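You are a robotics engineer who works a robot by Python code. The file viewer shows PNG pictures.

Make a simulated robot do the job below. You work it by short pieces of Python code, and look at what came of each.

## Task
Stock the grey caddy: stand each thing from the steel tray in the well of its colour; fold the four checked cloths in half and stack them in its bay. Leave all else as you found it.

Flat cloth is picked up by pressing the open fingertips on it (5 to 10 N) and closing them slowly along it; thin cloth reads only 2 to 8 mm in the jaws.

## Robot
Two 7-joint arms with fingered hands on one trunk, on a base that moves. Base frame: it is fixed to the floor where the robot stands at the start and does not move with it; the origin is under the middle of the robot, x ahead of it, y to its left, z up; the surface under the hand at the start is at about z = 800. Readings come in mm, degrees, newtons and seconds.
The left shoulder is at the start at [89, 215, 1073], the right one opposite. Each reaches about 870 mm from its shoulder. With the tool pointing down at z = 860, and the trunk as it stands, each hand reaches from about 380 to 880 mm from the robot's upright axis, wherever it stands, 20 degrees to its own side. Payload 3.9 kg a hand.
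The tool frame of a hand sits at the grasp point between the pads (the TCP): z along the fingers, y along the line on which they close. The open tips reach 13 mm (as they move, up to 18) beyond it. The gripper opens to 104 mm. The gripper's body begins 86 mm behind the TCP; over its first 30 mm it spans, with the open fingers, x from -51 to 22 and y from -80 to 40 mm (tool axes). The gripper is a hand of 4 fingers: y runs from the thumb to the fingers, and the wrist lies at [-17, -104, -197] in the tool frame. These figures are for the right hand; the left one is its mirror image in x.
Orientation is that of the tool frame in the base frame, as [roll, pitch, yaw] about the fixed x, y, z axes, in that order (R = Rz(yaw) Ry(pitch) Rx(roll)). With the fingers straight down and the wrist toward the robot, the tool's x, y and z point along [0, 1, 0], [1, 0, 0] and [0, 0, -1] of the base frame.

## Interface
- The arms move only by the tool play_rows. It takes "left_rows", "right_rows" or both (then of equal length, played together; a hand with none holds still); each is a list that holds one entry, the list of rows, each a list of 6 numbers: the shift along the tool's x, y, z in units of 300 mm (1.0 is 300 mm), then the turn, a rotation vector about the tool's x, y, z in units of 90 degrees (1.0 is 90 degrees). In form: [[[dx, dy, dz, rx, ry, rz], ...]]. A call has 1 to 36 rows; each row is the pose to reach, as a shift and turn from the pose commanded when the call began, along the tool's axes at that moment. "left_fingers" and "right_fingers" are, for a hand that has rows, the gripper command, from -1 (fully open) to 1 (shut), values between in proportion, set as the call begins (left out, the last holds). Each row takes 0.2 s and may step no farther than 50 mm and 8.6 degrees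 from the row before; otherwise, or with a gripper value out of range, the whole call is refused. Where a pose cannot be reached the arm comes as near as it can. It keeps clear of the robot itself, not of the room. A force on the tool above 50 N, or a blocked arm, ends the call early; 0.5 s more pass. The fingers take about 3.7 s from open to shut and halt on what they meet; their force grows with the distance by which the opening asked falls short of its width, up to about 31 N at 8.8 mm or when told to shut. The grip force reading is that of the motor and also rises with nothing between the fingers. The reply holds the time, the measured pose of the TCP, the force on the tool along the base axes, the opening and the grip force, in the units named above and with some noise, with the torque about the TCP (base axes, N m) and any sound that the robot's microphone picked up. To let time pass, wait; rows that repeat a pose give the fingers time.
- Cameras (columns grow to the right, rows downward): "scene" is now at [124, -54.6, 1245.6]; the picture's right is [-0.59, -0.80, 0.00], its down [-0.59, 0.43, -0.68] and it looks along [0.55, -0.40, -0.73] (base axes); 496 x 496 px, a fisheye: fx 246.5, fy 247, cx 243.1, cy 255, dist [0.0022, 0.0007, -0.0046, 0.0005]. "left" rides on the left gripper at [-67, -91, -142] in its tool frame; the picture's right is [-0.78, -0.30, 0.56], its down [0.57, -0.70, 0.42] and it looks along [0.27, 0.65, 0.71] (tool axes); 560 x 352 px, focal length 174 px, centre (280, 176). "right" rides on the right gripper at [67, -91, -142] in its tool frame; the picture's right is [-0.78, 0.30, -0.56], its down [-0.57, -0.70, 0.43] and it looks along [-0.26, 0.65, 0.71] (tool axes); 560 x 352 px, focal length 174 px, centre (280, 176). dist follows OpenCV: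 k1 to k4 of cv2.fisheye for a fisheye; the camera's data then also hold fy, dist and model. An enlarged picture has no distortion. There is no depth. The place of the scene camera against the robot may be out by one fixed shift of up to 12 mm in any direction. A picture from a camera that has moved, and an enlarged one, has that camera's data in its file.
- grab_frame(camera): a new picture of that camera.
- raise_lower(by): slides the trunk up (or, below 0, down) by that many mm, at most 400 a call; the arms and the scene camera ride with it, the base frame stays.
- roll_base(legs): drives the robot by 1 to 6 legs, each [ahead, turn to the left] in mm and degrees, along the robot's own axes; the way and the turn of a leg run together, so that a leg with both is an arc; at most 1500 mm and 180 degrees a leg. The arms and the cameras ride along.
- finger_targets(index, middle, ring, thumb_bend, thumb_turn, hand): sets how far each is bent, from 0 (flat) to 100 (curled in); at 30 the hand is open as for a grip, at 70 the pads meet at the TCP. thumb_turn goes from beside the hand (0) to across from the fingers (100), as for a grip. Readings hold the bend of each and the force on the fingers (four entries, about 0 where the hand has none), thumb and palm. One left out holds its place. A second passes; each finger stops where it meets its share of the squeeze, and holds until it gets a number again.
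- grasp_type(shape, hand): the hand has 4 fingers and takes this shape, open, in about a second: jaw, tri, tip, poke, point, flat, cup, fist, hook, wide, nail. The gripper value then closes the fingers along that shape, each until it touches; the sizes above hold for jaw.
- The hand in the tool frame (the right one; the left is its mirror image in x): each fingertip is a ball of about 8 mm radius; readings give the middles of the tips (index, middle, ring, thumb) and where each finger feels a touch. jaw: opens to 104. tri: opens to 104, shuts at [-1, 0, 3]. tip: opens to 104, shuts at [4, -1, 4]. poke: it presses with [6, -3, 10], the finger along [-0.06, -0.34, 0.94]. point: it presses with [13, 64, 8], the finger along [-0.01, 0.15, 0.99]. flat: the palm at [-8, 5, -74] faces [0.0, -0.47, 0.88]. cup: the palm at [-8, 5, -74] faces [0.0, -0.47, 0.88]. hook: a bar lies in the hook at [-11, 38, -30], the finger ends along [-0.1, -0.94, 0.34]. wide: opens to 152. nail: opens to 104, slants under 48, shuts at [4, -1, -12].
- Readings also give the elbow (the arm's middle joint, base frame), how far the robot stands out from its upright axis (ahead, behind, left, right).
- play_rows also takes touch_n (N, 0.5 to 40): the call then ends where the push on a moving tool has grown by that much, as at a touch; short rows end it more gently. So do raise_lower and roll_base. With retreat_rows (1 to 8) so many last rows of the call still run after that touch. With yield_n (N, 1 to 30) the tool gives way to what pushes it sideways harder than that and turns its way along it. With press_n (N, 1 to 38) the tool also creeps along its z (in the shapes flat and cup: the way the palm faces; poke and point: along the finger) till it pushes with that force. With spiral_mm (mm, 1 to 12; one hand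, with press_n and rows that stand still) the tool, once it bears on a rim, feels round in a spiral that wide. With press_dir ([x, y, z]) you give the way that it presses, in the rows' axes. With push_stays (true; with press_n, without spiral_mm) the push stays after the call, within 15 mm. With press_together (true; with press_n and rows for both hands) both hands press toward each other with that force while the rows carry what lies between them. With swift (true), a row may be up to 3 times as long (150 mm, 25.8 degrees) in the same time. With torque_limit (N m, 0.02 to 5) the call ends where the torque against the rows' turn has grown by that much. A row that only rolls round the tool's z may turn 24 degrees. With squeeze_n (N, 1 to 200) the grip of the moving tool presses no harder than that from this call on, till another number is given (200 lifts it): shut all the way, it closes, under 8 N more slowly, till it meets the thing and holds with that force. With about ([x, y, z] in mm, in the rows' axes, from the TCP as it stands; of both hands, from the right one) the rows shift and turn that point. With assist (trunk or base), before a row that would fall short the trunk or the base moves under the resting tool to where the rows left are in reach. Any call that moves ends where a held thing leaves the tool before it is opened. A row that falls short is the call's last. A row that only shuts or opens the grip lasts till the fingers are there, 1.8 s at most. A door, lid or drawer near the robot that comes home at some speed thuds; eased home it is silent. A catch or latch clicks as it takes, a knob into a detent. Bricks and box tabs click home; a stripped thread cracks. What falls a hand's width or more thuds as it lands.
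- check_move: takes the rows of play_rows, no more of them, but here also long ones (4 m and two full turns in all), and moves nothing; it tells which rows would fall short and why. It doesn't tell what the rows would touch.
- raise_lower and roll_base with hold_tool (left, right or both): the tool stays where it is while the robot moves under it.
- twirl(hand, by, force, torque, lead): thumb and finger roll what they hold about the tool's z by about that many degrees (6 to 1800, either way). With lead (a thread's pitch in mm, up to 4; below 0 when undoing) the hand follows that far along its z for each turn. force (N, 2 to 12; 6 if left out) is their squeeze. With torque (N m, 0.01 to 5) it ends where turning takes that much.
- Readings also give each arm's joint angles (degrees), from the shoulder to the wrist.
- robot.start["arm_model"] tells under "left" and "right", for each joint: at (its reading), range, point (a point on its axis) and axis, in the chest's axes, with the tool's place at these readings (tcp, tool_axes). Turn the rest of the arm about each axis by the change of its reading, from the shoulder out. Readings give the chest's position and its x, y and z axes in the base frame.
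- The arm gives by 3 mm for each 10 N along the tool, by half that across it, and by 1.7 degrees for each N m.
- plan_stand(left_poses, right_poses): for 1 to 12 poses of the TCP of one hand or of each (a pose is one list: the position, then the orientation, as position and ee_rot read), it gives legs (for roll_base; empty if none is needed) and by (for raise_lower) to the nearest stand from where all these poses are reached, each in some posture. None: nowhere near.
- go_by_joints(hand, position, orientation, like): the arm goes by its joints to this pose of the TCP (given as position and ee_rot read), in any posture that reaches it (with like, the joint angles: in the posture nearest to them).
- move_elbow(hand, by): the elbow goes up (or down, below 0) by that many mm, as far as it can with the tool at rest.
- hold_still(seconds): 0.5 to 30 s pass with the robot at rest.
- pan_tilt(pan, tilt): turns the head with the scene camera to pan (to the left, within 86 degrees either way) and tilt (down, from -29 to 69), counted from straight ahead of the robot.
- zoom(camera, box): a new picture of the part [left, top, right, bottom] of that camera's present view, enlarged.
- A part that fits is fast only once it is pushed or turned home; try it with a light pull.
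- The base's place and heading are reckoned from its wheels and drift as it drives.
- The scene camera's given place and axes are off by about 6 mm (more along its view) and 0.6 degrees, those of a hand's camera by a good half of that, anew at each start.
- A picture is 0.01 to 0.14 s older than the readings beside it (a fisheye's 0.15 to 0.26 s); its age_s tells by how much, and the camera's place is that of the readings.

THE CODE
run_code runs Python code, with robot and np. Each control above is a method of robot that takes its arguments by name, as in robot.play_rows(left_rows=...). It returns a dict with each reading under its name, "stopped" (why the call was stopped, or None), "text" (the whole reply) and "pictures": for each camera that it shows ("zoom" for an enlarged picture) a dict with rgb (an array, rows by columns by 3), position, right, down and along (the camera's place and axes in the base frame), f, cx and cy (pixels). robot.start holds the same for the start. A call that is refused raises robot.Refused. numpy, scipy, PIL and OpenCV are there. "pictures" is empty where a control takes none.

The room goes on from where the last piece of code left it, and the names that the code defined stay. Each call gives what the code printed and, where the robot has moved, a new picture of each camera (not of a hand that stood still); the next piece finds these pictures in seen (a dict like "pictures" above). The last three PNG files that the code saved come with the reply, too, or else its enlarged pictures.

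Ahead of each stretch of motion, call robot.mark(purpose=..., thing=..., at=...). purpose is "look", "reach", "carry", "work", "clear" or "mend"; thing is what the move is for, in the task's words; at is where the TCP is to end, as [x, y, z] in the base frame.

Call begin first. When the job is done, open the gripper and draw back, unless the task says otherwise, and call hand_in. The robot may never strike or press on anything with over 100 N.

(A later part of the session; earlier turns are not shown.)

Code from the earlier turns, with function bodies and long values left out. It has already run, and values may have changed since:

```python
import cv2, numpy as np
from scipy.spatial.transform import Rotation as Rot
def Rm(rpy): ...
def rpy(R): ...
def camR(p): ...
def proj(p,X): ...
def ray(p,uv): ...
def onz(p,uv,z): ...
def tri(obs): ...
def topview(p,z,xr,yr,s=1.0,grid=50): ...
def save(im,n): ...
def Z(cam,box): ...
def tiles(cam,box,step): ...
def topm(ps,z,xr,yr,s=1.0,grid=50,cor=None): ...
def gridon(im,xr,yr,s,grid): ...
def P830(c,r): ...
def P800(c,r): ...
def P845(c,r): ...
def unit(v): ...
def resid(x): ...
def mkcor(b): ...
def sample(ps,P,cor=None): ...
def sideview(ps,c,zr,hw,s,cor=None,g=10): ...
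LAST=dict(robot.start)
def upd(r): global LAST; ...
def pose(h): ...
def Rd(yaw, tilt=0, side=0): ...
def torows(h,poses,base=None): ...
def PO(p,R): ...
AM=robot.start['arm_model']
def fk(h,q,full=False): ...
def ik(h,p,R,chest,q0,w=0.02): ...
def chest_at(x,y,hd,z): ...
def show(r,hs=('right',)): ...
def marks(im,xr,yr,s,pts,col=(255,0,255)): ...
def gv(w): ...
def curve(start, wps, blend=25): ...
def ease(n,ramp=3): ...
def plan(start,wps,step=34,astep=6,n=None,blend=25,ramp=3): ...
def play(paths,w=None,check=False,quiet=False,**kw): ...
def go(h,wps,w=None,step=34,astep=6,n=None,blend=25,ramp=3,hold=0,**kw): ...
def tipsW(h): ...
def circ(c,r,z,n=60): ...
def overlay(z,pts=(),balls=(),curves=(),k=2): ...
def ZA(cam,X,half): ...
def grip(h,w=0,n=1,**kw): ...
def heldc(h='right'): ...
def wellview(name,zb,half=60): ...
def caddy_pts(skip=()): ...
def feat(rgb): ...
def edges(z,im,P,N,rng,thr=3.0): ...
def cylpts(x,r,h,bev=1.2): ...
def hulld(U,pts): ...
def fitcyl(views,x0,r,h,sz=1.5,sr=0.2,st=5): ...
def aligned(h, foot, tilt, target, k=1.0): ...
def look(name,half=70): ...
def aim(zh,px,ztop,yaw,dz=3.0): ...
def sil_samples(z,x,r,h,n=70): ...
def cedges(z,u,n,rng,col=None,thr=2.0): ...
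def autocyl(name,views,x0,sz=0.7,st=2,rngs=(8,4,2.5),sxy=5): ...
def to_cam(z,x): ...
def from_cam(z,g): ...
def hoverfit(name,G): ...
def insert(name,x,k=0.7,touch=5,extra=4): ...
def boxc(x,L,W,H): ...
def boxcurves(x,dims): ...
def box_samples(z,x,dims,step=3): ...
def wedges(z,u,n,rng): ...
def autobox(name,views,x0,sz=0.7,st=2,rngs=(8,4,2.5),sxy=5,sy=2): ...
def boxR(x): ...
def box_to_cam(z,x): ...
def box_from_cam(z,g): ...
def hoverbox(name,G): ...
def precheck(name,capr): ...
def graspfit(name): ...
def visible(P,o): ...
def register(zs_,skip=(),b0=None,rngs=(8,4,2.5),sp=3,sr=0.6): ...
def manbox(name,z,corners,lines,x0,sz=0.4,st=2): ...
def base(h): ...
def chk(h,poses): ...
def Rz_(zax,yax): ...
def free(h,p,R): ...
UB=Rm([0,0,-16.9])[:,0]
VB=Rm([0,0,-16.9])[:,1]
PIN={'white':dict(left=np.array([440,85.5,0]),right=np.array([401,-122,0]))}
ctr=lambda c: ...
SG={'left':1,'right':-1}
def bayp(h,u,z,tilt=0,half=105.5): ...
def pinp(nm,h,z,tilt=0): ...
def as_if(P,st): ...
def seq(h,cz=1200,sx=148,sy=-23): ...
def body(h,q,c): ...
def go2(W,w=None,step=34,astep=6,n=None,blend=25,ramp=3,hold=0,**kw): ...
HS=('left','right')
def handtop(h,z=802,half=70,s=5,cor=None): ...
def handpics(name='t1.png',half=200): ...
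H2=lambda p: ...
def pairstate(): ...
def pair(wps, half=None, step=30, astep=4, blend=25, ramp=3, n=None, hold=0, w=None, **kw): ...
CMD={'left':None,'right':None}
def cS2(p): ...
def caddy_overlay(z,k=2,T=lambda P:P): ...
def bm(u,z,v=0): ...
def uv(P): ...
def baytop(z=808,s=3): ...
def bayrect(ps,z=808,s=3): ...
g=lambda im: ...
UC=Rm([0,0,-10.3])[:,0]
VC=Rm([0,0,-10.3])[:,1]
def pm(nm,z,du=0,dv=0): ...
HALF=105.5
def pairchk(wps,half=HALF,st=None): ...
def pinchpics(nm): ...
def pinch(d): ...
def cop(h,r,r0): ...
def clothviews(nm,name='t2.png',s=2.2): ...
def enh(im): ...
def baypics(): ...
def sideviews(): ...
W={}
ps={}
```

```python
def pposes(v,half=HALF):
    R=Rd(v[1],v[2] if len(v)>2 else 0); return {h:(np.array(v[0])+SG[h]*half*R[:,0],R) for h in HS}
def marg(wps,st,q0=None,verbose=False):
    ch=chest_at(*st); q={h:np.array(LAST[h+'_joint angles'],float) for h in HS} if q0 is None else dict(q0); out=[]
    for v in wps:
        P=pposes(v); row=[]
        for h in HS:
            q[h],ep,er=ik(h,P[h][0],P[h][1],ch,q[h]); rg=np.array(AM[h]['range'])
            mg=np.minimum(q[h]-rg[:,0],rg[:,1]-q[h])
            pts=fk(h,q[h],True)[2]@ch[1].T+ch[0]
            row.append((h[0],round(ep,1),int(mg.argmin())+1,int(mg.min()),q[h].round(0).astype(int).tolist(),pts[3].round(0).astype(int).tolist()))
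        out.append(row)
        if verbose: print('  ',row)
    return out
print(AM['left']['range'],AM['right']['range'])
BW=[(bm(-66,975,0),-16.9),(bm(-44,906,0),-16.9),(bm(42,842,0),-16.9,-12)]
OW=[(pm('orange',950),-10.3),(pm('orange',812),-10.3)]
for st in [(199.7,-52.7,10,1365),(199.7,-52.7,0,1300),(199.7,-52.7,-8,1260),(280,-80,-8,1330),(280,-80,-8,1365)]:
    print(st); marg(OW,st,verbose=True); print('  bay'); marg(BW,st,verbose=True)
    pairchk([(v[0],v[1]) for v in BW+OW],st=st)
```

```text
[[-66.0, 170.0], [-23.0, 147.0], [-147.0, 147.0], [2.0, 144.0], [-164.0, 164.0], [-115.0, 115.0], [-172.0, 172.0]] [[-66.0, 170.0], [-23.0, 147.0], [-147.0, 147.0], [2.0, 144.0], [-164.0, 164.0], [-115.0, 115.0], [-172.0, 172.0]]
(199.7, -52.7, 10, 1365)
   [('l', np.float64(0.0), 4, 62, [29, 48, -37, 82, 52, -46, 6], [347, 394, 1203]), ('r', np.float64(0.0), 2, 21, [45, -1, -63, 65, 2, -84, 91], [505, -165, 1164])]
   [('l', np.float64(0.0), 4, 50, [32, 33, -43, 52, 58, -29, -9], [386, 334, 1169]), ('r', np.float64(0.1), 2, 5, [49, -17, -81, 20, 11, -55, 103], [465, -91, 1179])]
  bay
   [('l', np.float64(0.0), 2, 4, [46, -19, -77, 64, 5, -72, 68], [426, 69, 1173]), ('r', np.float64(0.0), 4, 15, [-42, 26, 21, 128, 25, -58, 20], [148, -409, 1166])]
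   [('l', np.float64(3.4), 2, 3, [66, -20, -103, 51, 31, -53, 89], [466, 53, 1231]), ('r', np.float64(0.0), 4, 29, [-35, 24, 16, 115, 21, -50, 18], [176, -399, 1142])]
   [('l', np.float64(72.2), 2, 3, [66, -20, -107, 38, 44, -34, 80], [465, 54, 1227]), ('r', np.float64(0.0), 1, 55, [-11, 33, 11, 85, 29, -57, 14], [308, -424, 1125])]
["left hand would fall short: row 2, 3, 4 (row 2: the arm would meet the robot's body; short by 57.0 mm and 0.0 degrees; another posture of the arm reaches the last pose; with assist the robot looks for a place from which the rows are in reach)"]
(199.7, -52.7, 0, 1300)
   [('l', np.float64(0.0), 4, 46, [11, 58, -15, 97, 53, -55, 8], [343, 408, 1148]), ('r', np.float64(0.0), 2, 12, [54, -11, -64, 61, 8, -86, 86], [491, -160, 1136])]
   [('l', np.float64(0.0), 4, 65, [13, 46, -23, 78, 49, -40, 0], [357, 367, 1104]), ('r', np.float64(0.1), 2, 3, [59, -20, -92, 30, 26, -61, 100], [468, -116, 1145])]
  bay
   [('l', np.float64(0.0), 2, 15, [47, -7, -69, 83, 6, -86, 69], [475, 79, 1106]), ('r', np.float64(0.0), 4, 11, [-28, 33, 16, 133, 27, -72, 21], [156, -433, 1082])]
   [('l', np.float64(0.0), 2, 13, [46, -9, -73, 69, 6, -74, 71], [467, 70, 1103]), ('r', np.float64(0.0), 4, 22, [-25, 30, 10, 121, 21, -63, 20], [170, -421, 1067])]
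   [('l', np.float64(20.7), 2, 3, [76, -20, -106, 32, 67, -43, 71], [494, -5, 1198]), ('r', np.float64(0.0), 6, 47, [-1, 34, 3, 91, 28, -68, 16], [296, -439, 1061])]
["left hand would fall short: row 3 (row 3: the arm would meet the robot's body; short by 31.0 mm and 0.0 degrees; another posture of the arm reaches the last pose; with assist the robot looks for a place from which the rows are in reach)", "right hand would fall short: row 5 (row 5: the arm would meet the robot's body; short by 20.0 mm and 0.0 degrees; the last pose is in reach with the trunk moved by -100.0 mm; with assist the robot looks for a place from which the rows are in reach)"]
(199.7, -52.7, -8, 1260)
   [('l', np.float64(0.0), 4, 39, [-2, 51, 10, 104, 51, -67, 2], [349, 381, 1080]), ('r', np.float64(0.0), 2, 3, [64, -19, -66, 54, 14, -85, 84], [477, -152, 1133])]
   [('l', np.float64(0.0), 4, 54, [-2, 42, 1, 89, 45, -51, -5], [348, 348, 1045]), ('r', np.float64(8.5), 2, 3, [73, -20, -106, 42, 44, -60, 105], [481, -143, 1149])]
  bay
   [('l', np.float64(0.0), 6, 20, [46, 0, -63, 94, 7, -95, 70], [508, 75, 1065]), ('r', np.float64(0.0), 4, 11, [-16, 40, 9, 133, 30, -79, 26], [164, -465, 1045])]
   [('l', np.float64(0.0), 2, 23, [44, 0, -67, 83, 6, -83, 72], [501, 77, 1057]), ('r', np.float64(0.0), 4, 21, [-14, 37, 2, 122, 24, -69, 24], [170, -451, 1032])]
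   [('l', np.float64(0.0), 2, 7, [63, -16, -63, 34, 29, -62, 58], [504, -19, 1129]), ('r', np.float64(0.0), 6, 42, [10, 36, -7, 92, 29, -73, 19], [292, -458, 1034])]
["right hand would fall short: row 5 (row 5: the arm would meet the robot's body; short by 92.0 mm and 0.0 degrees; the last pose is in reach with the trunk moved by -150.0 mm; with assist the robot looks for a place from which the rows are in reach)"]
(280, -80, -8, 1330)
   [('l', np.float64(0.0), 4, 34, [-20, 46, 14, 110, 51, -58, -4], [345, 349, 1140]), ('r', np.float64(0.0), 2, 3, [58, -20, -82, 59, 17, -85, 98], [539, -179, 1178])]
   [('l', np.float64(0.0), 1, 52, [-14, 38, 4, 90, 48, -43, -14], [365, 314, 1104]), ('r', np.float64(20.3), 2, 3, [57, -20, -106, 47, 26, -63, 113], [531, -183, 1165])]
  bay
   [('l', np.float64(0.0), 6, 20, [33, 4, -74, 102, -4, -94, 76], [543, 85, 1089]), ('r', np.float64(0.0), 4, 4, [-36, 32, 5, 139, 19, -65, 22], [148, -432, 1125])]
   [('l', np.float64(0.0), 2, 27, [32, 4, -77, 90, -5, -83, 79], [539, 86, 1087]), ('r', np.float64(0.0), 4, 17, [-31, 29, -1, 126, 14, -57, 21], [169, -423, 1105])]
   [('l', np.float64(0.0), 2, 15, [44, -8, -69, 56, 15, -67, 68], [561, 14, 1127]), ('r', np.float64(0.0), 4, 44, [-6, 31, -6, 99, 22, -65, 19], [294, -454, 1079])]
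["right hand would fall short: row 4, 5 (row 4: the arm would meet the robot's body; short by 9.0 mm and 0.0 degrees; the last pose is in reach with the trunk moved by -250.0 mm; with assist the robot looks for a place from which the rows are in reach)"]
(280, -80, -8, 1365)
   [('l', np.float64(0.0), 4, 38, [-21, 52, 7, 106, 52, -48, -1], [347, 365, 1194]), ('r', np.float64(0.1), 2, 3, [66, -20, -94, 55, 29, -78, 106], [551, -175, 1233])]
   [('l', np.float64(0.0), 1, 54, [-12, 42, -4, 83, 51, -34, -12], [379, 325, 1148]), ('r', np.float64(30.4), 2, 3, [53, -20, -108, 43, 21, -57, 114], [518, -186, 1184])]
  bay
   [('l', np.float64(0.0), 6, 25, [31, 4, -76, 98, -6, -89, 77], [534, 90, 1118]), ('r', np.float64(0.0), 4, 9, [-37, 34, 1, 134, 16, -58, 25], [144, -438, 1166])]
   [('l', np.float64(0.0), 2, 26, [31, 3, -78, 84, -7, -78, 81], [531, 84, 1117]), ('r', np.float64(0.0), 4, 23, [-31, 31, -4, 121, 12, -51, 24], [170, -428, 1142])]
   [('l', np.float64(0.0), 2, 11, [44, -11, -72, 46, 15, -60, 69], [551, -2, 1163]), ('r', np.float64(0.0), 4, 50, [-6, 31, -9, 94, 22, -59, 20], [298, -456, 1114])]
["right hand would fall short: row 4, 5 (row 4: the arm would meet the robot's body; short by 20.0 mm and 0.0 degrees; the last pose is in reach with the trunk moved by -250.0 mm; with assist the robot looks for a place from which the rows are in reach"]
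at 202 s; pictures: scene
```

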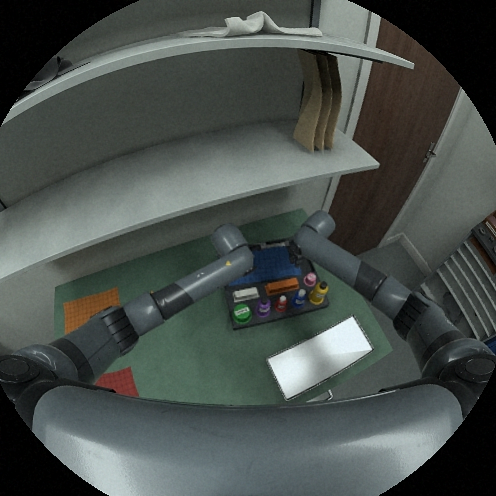

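```python
NV=np.array([0.989,-0.151,0])
def shelfd(P):
    n=P@NV; z=P[...,2]; dn=np.maximum(680-n,0); dz=np.maximum(np.maximum(1222-z,z-1250),0); return np.hypot(dn,dz)
def armpts(h,q,ch):
    pts=fk(h,q,True)[2]@ch[1].T+ch[0]; s=np.linspace(0,1,8)[:,None]
    return np.vstack([pts[1]*(1-s)+pts[3]*s,pts[3]*(1-s)+pts[5]*s])
def arc(st,leg,f=1.0):
    x,y,hd,z=st; L,T=leg[0]*f,np.radians(leg[1]*f); c=L*np.sinc(T/2/np.pi); a=np.radians(hd)+T/2
    return (x+c*np.cos(a),y+c*np.sin(a),hd+np.degrees(T),z)
def stnow():
    c=LAST['chest position']; A=np.array(LAST['chest axes']); return (c[0],c[1],np.degrees(np.arctan2(A[0][1],A[0][0])),c[2])
def ride(v,s0,s1):
    c0,R0=chest_at(*s0); c1,R1=chest_at(*s1); return (R1@R0.T@(np.array(v[0])-c0)+c1,v[1]+s1[2]-s0[2])+tuple(v[2:])
def trip(steps,st=None,v=None):
    st=st or stnow(); q={h:np.array(LAST[h+'_joint angles'],float) for h in HS}
    if v is None: m,yaw,_=pairstate(); v=(m,yaw,0)
    for s in steps:
        cl={h:1e9 for h in HS}; info={}
        if s[0]=='roll':
            for f in np.linspace(0,1,12):
                for h in HS: cl[h]=min(cl[h],shelfd(armpts(h,q[h],chest_at(*arc(st,s[1],f)))).min())
            s1=arc(st,s[1]); v=ride(v,st,s1); st=s1; print('roll ->',np.round(st,1),'pair',np.round(v[0]),round(v[1],1),'bay',uv(v[0]),'clear',{h:int(cl[h]) for h in HS})
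        else:
            w=tuple(s[1:])+((0,) if len(s)==3 else ()); ch=chest_at(*st)
            for f in np.linspace(0.2,1,5):
                P=pposes((np.array(v[0])*(1-f)+np.array(w[0])*f,v[1]*(1-f)+w[1]*f,v[2]*(1-f)+w[2]*f))
                for h in HS:
                    q[h],ep,er=ik(h,P[h][0],P[h][1],ch,q[h]); cl[h]=min(cl[h],shelfd(armpts(h,q[h],ch)).min())
                    rg=np.array(AM[h]['range']); mg=np.minimum(q[h]-rg[:,0],rg[:,1]-q[h]); info[h]=(round(float(ep),1),'j%d:%d'%(mg.argmin()+1,mg.min()),q[h].round(0).astype(int).tolist())
            v=w; print('go',np.round(v[0]),round(v[1],1),'clear',{h:int(cl[h]) for h in HS},info)
    return st,v
s0=stnow(); leg=[45,47]; s1=arc(s0,leg)
back=(bm(-66,975,330),-16.9,0); pre=ride(back,s0,s1); print('pre',pre)
trip([('go',bm(-45,885,60),-32),('roll',leg),('go',pm('orange',850,-10,-30),-10.3),('go',pm('orange',812),-10.3),('go',pm('orange',945,-15),-10.3),('go',pre[0],pre[1]),('roll',[-45,-47]),('go',bm(-66,975,0),-16.9)])
```

```text
pre (array([620.5 , 301.28, 975.  ]), np.float64(30.1), 0)
go [ 663. -348.  885.] -32 clear {'left': 137, 'right': 182} {'left': (0.0, 'j4:50', [23, 32, -59, 93, 2, -60, 67]), 'right': (0.0, 'j4:47', [12, 28, -45, 96, -2, -61, 57])}
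roll -> [ 244.1  -59.3   17.1 1365.6] pair [774.  78. 885.] 15.0 bay [-62.3 505.4 885. ] clear {'left': 136, 'right': 133}
go [760. 224. 850.] -10.3 clear {'left': 163, 'right': 144} {'left': (0.0, 'j4:68', [38, 47, -70, 76, 46, -24, 25]), 'right': (0.0, 'j2:21', [21, -2, -53, 67, -22, -77, 90])}
go [775. 252. 812.] -10.3 clear {'left': 189, 'right': 192} {'left': (0.0, 'j4:57', [44, 40, -76, 59, 64, -17, 9]), 'right': (0.0, 'j2:14', [29, -8, -54, 46, -20, -68, 97])}
go [761. 254. 945.] -10.3 clear {'left': 104, 'right': 109} {'left': (0.0, 'j4:54', [44, 60, -69, 90, 57, -31, 22]), 'right': (0.0, 'j2:18', [25, -5, -50, 76, -21, -90, 83])}
go [620. 301. 975.] 30.1 clear {'left': 135, 'right': 113} {'left': (0.0, 'j4:15', [-3, 87, -43, 128, 10, -48, 90]), 'right': (0.0, 'j2:24', [25, 1, -59, 91, -8, -79, 55])}
roll -> [ 200.6  -54.4  -29.9 1365.6] pair [721. -84. 975.] -16.9 bay [-66. 335. 975.] clear {'left': 64, 'right': 78}
go [ 625. -400.  975.] -16.9 clear {'left': 70, 'right': 98} {'left': (0.0, 'j6:26', [34, 28, -67, 105, 5, -89, 88]), 'right': (0.0, 'j4:35', [12, 38, -31, 109, 21, -63, 29])}
at 202 s; pictures: none, as the robot has not moved
```

```python
robot.mark(purpose='reach',thing='orange checked cloth',at=list(map(float,pm('orange',824))))
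r=pair([(bm(-38,880,30),-21,-12),(bm(-38,885,110),-38,0)],half=HALF,w=52,quiet=True)
print(r['stopped'],[ (r[h+'_position'],r[h+'_grip_width']) for h in HS])
ST_BAY=stnow()
r=upd(robot.roll_base(legs=[[45,47]])); CMD['left']=CMD['right']=None
show(r,HS); print(stnow(),pairstate())
```

```text
None [([747.8, -220.1, 884.0], 50.4), ([620.0, -385.7, 885.4], 49.6)]
t 207.8 stopped: None
left pos [735.6, 234.1, 884.5] rot [180.0, 0.2, 99.4] F [-0.2, 0.4, -0.1] T [-0.07, -0.04, -0.04] w 50.4 gf 0.1
   tips [[-10.5, 33.3, 4.7], [11.3, 34.5, 3.3], [29.8, -6.3, -53.6], [-0.1, -35.6, 2.3]] ff [0.0, 0.0, 0.0, 0.0, 0.1, 0.0] q [20.6, 38.9, -54.6, 95.9, 8.9, -52.5, 56.8] elbow [312.0, 358.9, 1148.0]
right pos [771.0, 26.2, 885.9] rot [179.9, -0.2, 99.5] F [0.3, -0.3, -0.1] T [0.04, 0.03, 0.03] w 49.6 gf 0.1
   tips [[10.1, 32.5, 4.3], [-10.8, 34.0, 3.6], [-31.0, -6.9, -54.0], [-0.2, -33.9, 3.4]] ff [0.0, 0.0, 0.0, 0.0, 0.0, 0.0] q [16.6, 26.0, -54.2, 95.2, -6.7, -68.7, 72.0] elbow [508.0, -314.1, 1111.2]
(243.6, -58.6, np.float64(17.577904564336304), 1364.7) (array([753.3 , 130.15, 885.2 ]), np.float64(9.663312191045346), np.float64(105.44615924726703))
at 208 s; pictures: scene, right, left
```

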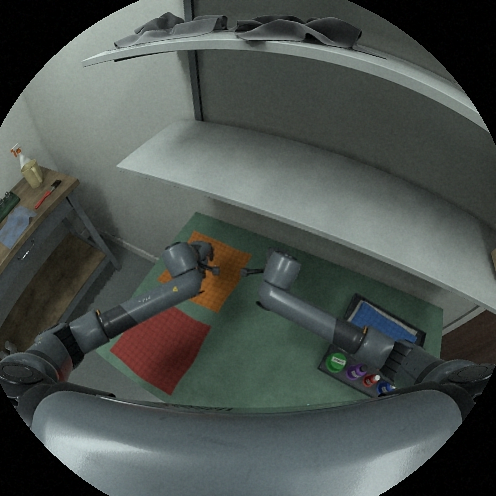

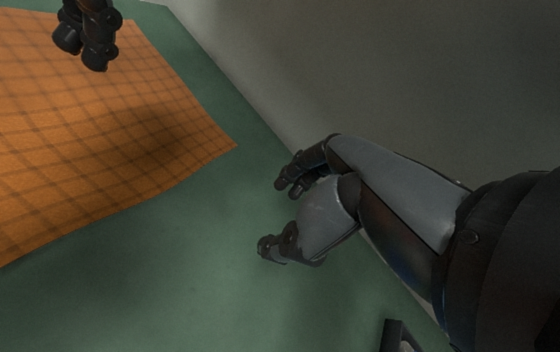

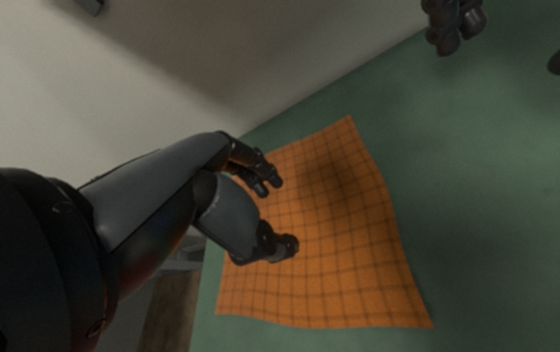

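```python
c=pm('orange',0); xr,yr=(c[0]-190,c[0]+190),(c[1]-190,c[1]+190); ims=[]
for h,box in (('left',[180,80,470,352]),('right',[0,0,280,300])):
    ps=tiles(h,box,200)
    ims.append(g(marks(topm(ps,803,xr,yr,2,grid=50),xr,yr,2,[PIN['orange']['left'],PIN['orange']['right']])))
save(np.hstack(ims),'t1.png'); print(xr,yr)
ps=[cS2(p) for p in tiles('scene',[100,220,265,400],82)]
xr2,yr2=(300,960),(40,560)
save(g(marks(topm(ps,803,xr2,yr2,1.6,grid=50),xr2,yr2,1.6,[PIN[n][h] for n in ('orange','red') for h in HS])),'t2.png')
```

```text
(np.float64(585.3447881878632), np.float64(965.3447881878632)) (np.float64(61.64929186265755), np.float64(441.64929186265755))
at 208 s; pictures: t1.png, t2.png
```

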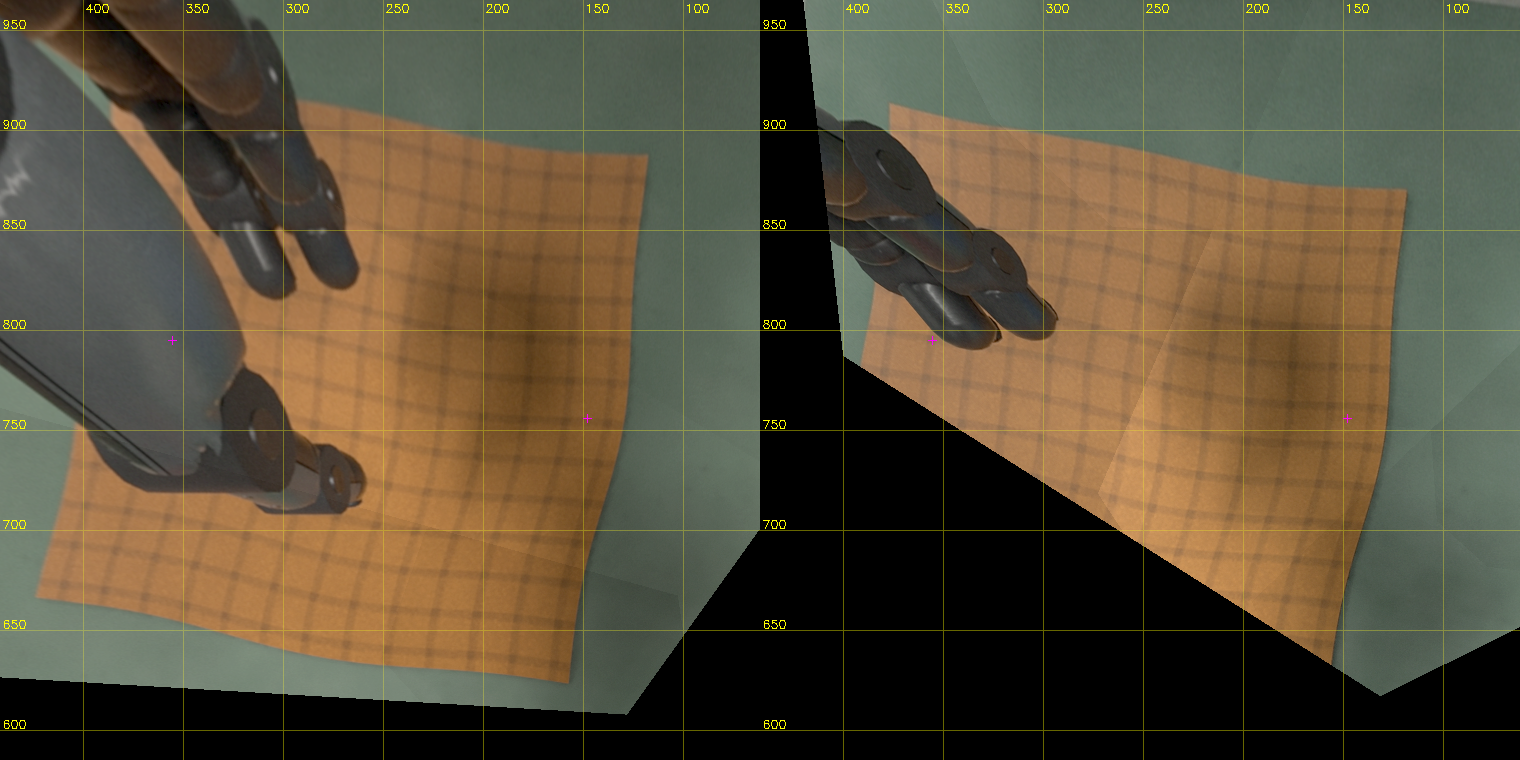

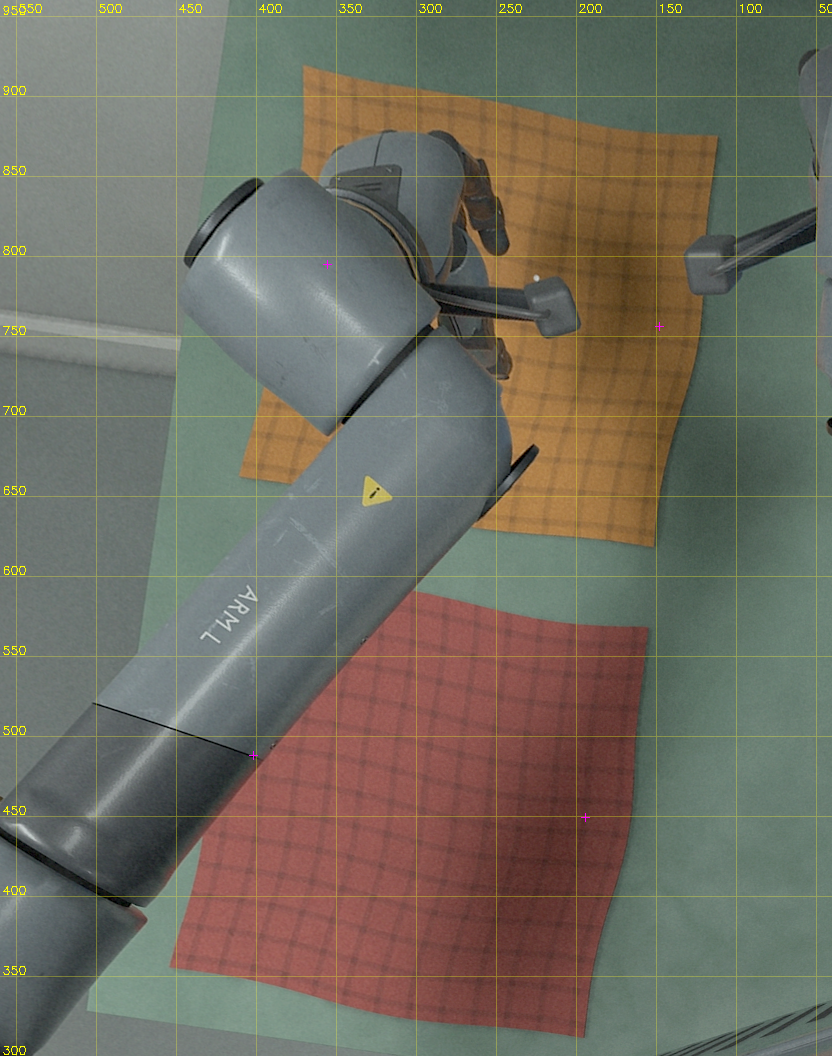

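```python
r=pair([(pm('orange',860,-6,-14),-8.5),(pm('orange',824,-4,8),-9.5)],half=HALF,hold=1)
r0=r
pinchpics('orange')
```

```text
t 210.2 stopped: None
left pos [790.9, 363.8, 823.7] rot [179.9, 0.1, 80.3] F [0.1, 0.1, 0.1] T [-0.01, 0.01, -0.01] w 50.4 gf 0.1
   tips [[-10.5, 33.3, 4.7], [11.3, 34.5, 3.3], [29.8, -6.3, -53.6], [-0.1, -35.6, 2.3]] ff [0.0, 0.0, 0.1, 0.0, 0.0, 0.0] q [40.1, 40.8, -67.7, 62.0, 61.8, -22.1, 6.0] elbow [390.1, 373.9, 1202.0]
right pos [755.8, 156.2, 823.5] rot [-179.9, 0.1, 80.6] F [0.1, -0.2, -0.4] T [0.03, -0.01, 0.03] w 49.6 gf 0.2
   tips [[10.1, 32.5, 4.3], [-10.8, 34.0, 3.6], [-31.0, -6.9, -54.0], [-0.2, -33.9, 3.4]] ff [0.0, 0.1, 0.1, 0.1, 0.0, 0.1] q [33.4, -3.0, -64.6, 51.5, -8.6, -71.8, 100.4] elbow [519.2, -145.2, 1129.0]
at 210 s; pictures: scene, right, left, t1.png, t2.png
```

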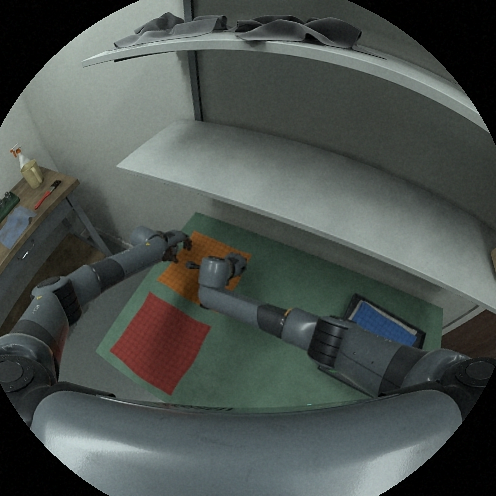

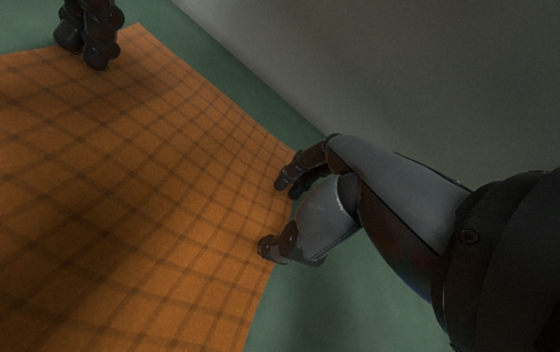

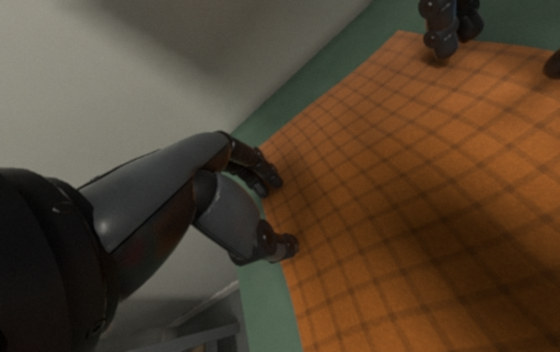

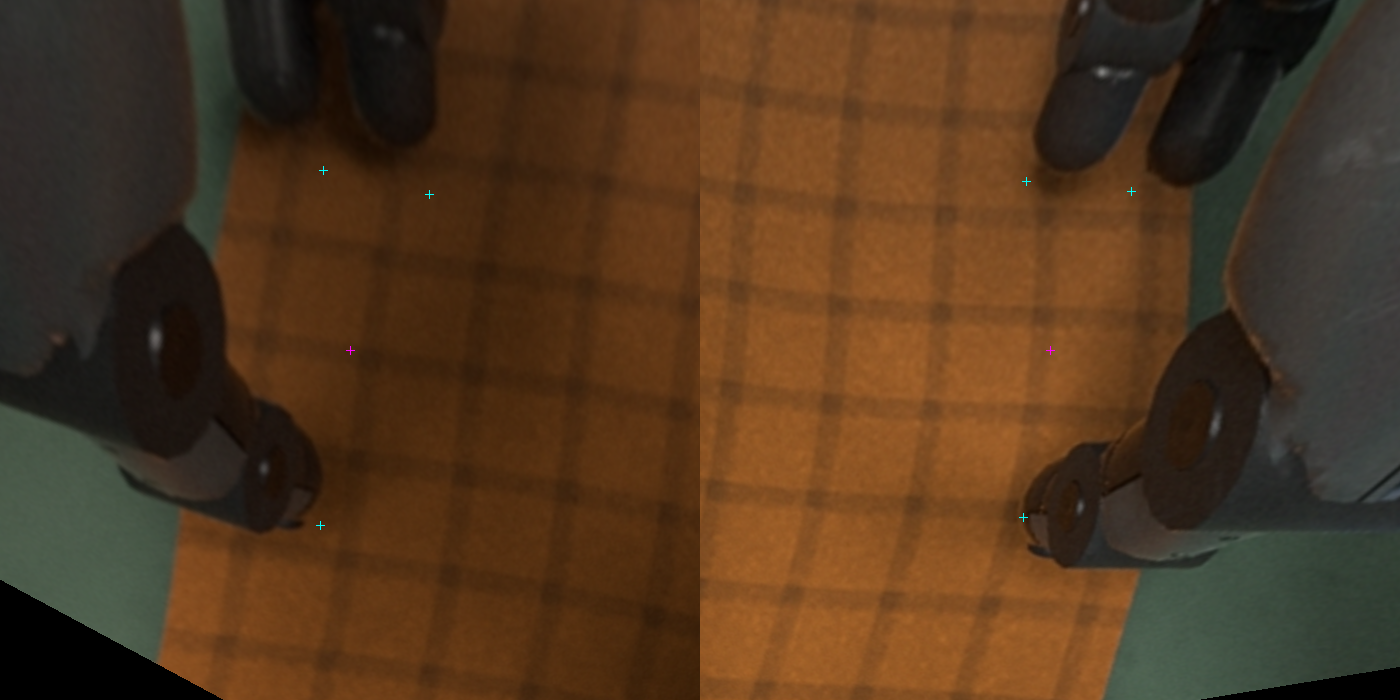

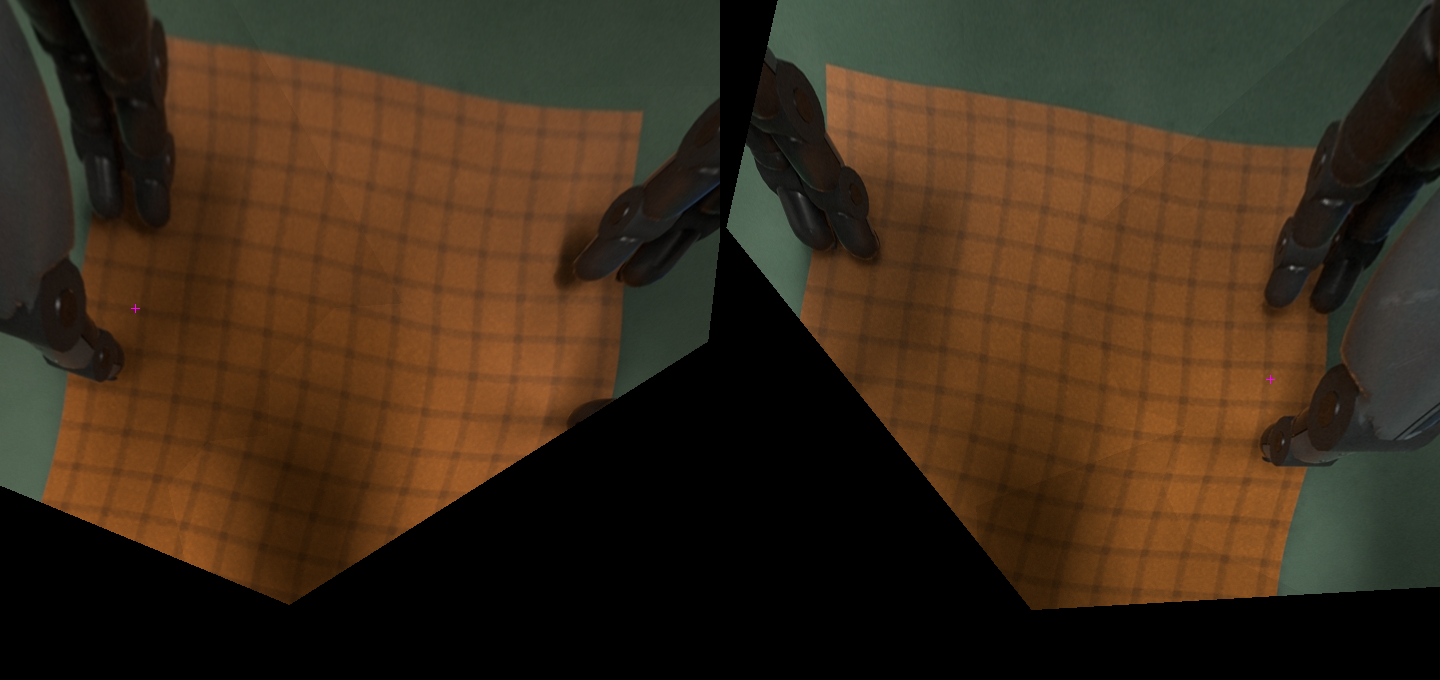

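```python
robot.mark(purpose='work',thing='orange checked cloth',at=list(map(float,pm('orange',814,-9,8))))
d={'left':(-4,-1),'right':(-5.5,0.5)}
Rl=Rm([179.6,0,80.3]); Rr=Rm([179.9,0,80.3])
r0=go2({h:[(base(h)[0]*[1,1,0]+d[h][0]*UC+d[h][1]*VC+[0,0,818.5],Rl if h=='left' else Rr)] for h in HS},n=2,quiet=True)
print([(r0[h+'_position'],r0[h+'_ee_rot'],r0[h+'_ft_force']) for h in HS])
r=play({h:[base(h)]*4 for h in HS},press_n=7)
print([cop(h,r,r0) for h in HS])
save(g(np.hstack([handtop('left',z=803),handtop('right',z=803)])),'t1.png')
```

```text
[([786.6, 363.7, 818.3], [179.5, -0.1, 80.3], [0.0, 0.2, 0.0]), ([751.1, 157.0, 818.5], [179.9, 0.1, 80.1], [0.4, -0.2, -0.4])]
t 212.5 stopped: None
left pos [787.0, 363.7, 815.6] rot [179.4, -0.2, 80.4] F [0.1, 0.9, 6.1] T [0.03, 0.14, -0.02] w 52.0 gf 0.1
   tips [[-10.5, 33.3, 4.7], [11.3, 34.5, 3.3], [29.8, -6.3, -53.6], [-0.1, -35.6, 2.3]] ff [0.1, 0.0, 0.0, 0.0, 0.0, 0.0] q [39.3, 40.1, -67.8, 60.9, 60.9, -20.7, 6.0] elbow [388.0, 371.1, 1196.0]
right pos [750.5, 157.5, 812.4] rot [179.9, 0.1, 80.1] F [0.2, -2.1, 9.6] T [0.0, 0.16, 0.01] w 51.2 gf 0.1
   tips [[10.1, 32.5, 4.3], [-10.8, 34.0, 3.6], [-31.0, -6.9, -54.0], [-0.2, -33.9, 3.4]] ff [0.0, 0.1, 0.1, 0.0, 0.0, 0.0] q [35.3, -3.5, -68.9, 48.4, -5.4, -70.6, 104.1] elbow [521.8, -138.8, 1132.9]
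[(6.1, -25.6, 2.4), (10.0, -15.7, -1.7)]
at 212 s; pictures: scene, right, left, t1.png
```

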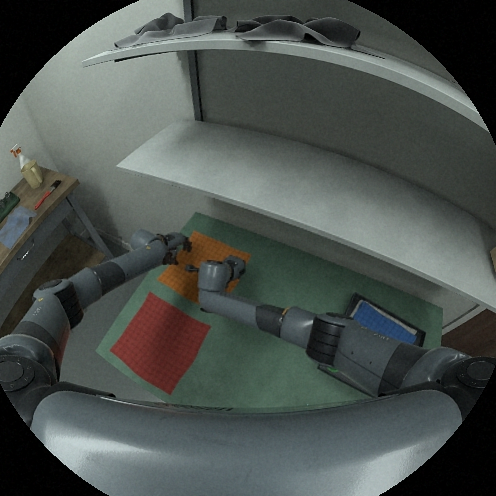

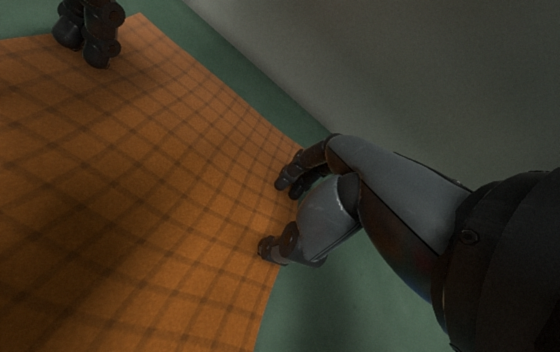

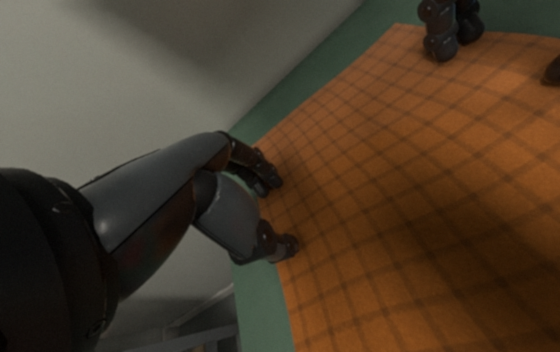

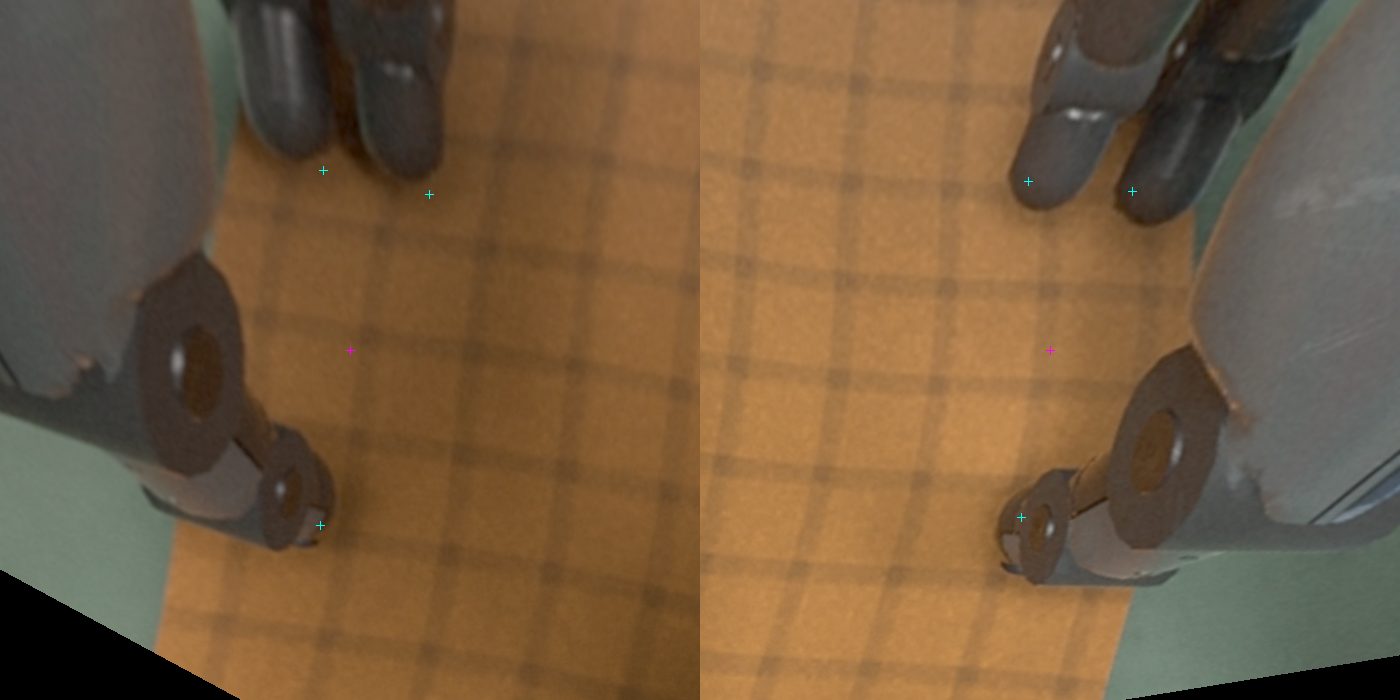

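```python
def lean(a,n=3,**kw):
    ps={}
    for h in HS:
        p,R=base(h); ps[h]=[(p,R@Rot.from_rotvec(np.radians([a[h],0,0])).as_matrix())]*n
    return play(ps,press_n=7,**kw)
r=lean({'left':0.55,'right':0.4})
print([cop(h,r,r0) for h in HS])
```

```text
t 213.6 stopped: None
left pos [787.5, 363.7, 815.4] rot [179.7, -0.1, 80.4] F [-0.9, 0.5, 6.5] T [-0.07, -0.18, -0.02] w 51.6 gf 0.0
   tips [[-10.1, 34.7, 4.1], [11.0, 32.5, 2.7], [29.8, -6.3, -53.6], [-0.1, -35.6, 2.3]] ff [0.0, 0.0, 0.1, 0.0, 0.0, 0.1] q [39.7, 40.0, -68.0, 60.6, 61.8, -21.0, 5.4] elbow [390.1, 370.1, 1197.0]
right pos [750.1, 157.4, 812.4] rot [-179.9, -0.2, 80.2] F [1.1, -0.9, 6.3] T [-0.04, -0.08, 0.05] w 52.4 gf 0.1
   tips [[10.0, 33.8, 3.4], [-10.8, 34.0, 3.6], [-31.0, -6.9, -54.0], [-0.2, -33.9, 3.4]] ff [0.0, 0.0, 0.0, 0.0, 0.0, 0.0] q [35.1, -3.1, -68.7, 49.2, -5.4, -70.6, 103.9] elbow [522.1, -140.8, 1130.9]
[(6.5, 28.7, -3.1), (6.7, 11.7, -4.3)]
at 214 s; pictures: scene
```

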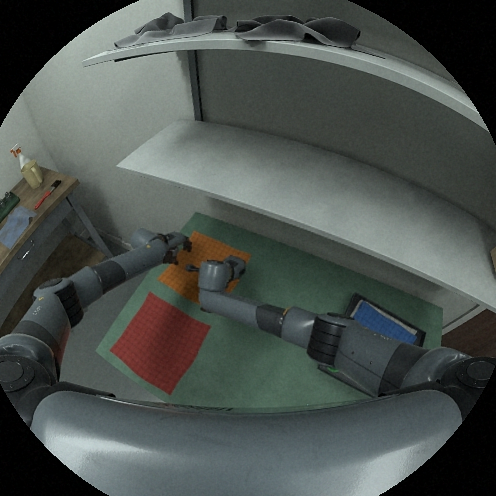

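```python
r=lean({'left':-0.32,'right':-0.22},n=2)
print([cop(h,r,r0) for h in HS])
```

```text
t 214.5 stopped: None
left pos [787.4, 363.5, 815.7] rot [179.8, -0.2, 80.5] F [-0.9, 0.3, 7.3] T [-0.01, -0.11, 0.05] w 51.2 gf 0.1
   tips [[-10.1, 34.7, 4.1], [11.0, 34.0, 3.6], [29.8, -6.3, -53.6], [-0.4, -34.3, 3.7]] ff [0.1, 0.1, 0.1, 0.0, 0.1, 0.0] q [39.6, 40.0, -67.9, 60.6, 61.5, -21.1, 5.7] elbow [390.1, 370.1, 1197.0]
right pos [749.5, 157.8, 812.5] rot [-179.9, -0.3, 80.4] F [0.9, -1.6, 7.7] T [0.08, 0.23, 0.07] w 52.8 gf 0.1
   tips [[10.0, 33.8, 3.4], [-10.8, 34.0, 3.6], [-31.0, -6.9, -54.0], [0.4, -33.5, 3.0]] ff [0.0, 0.1, 0.1, 0.0, 0.1, 0.0] q [35.0, -3.1, -68.8, 49.2, -5.4, -70.5, 103.8] elbow [522.0, -142.0, 1131.9]
[(7.3, 14.6, 3.9), (8.1, -30.5, 5.2)]
at 214 s; pictures: scene
```

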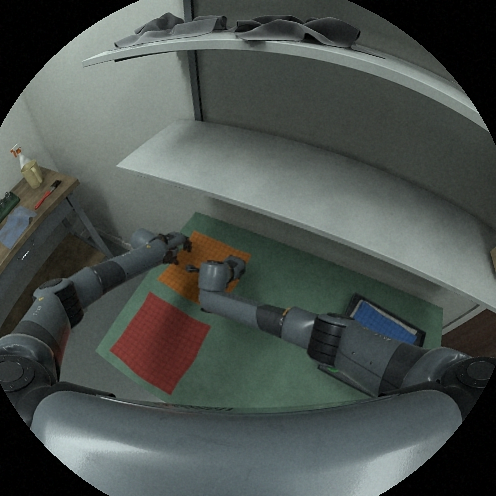

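```python
r=play({h:[base(h)]*6 for h in HS},w=0,press_n=7)
sideviews(); clothviews('orange')
save(g(np.hstack([handtop('left',z=803),handtop('right',z=803)])),'t1.png')
```

```text
t 218.4 stopped: None
left pos [786.7, 364.3, 814.0] rot [179.9, -0.1, 80.4] F [-0.5, 1.8, 5.4] T [-0.05, 0.04, -0.06] w 0.0 gf 31.0
   tips [[-7.1, -1.3, 3.8], [12.0, -7.4, 0.5], [30.2, -5.4, -64.0], [0.7, -7.2, 1.5]] ff [0.1, 0.0, 0.1, 0.0, 0.0, 0.1] q [39.7, 39.9, -68.0, 60.4, 61.8, -21.2, 5.3] elbow [390.1, 370.1, 1197.0]
right pos [750.6, 158.7, 814.7] rot [-180.0, -0.4, 80.3] F [1.1, -1.1, 8.4] T [0.06, 0.09, 0.02] w 0.0 gf 31.3
   tips [[7.2, -1.2, 2.6], [-11.2, -0.7, 2.9], [-30.2, -4.6, -63.6], [-0.4, -17.4, 1.9]] ff [0.0, 0.0, 0.1, 0.0, 0.0, 0.0] q [35.0, -2.9, -68.6, 49.7, -5.6, -70.7, 103.8] elbow [523.0, -142.0, 1130.9]
at 221 s; pictures: scene, right, left, t3.png, t2.png, t1.png
```

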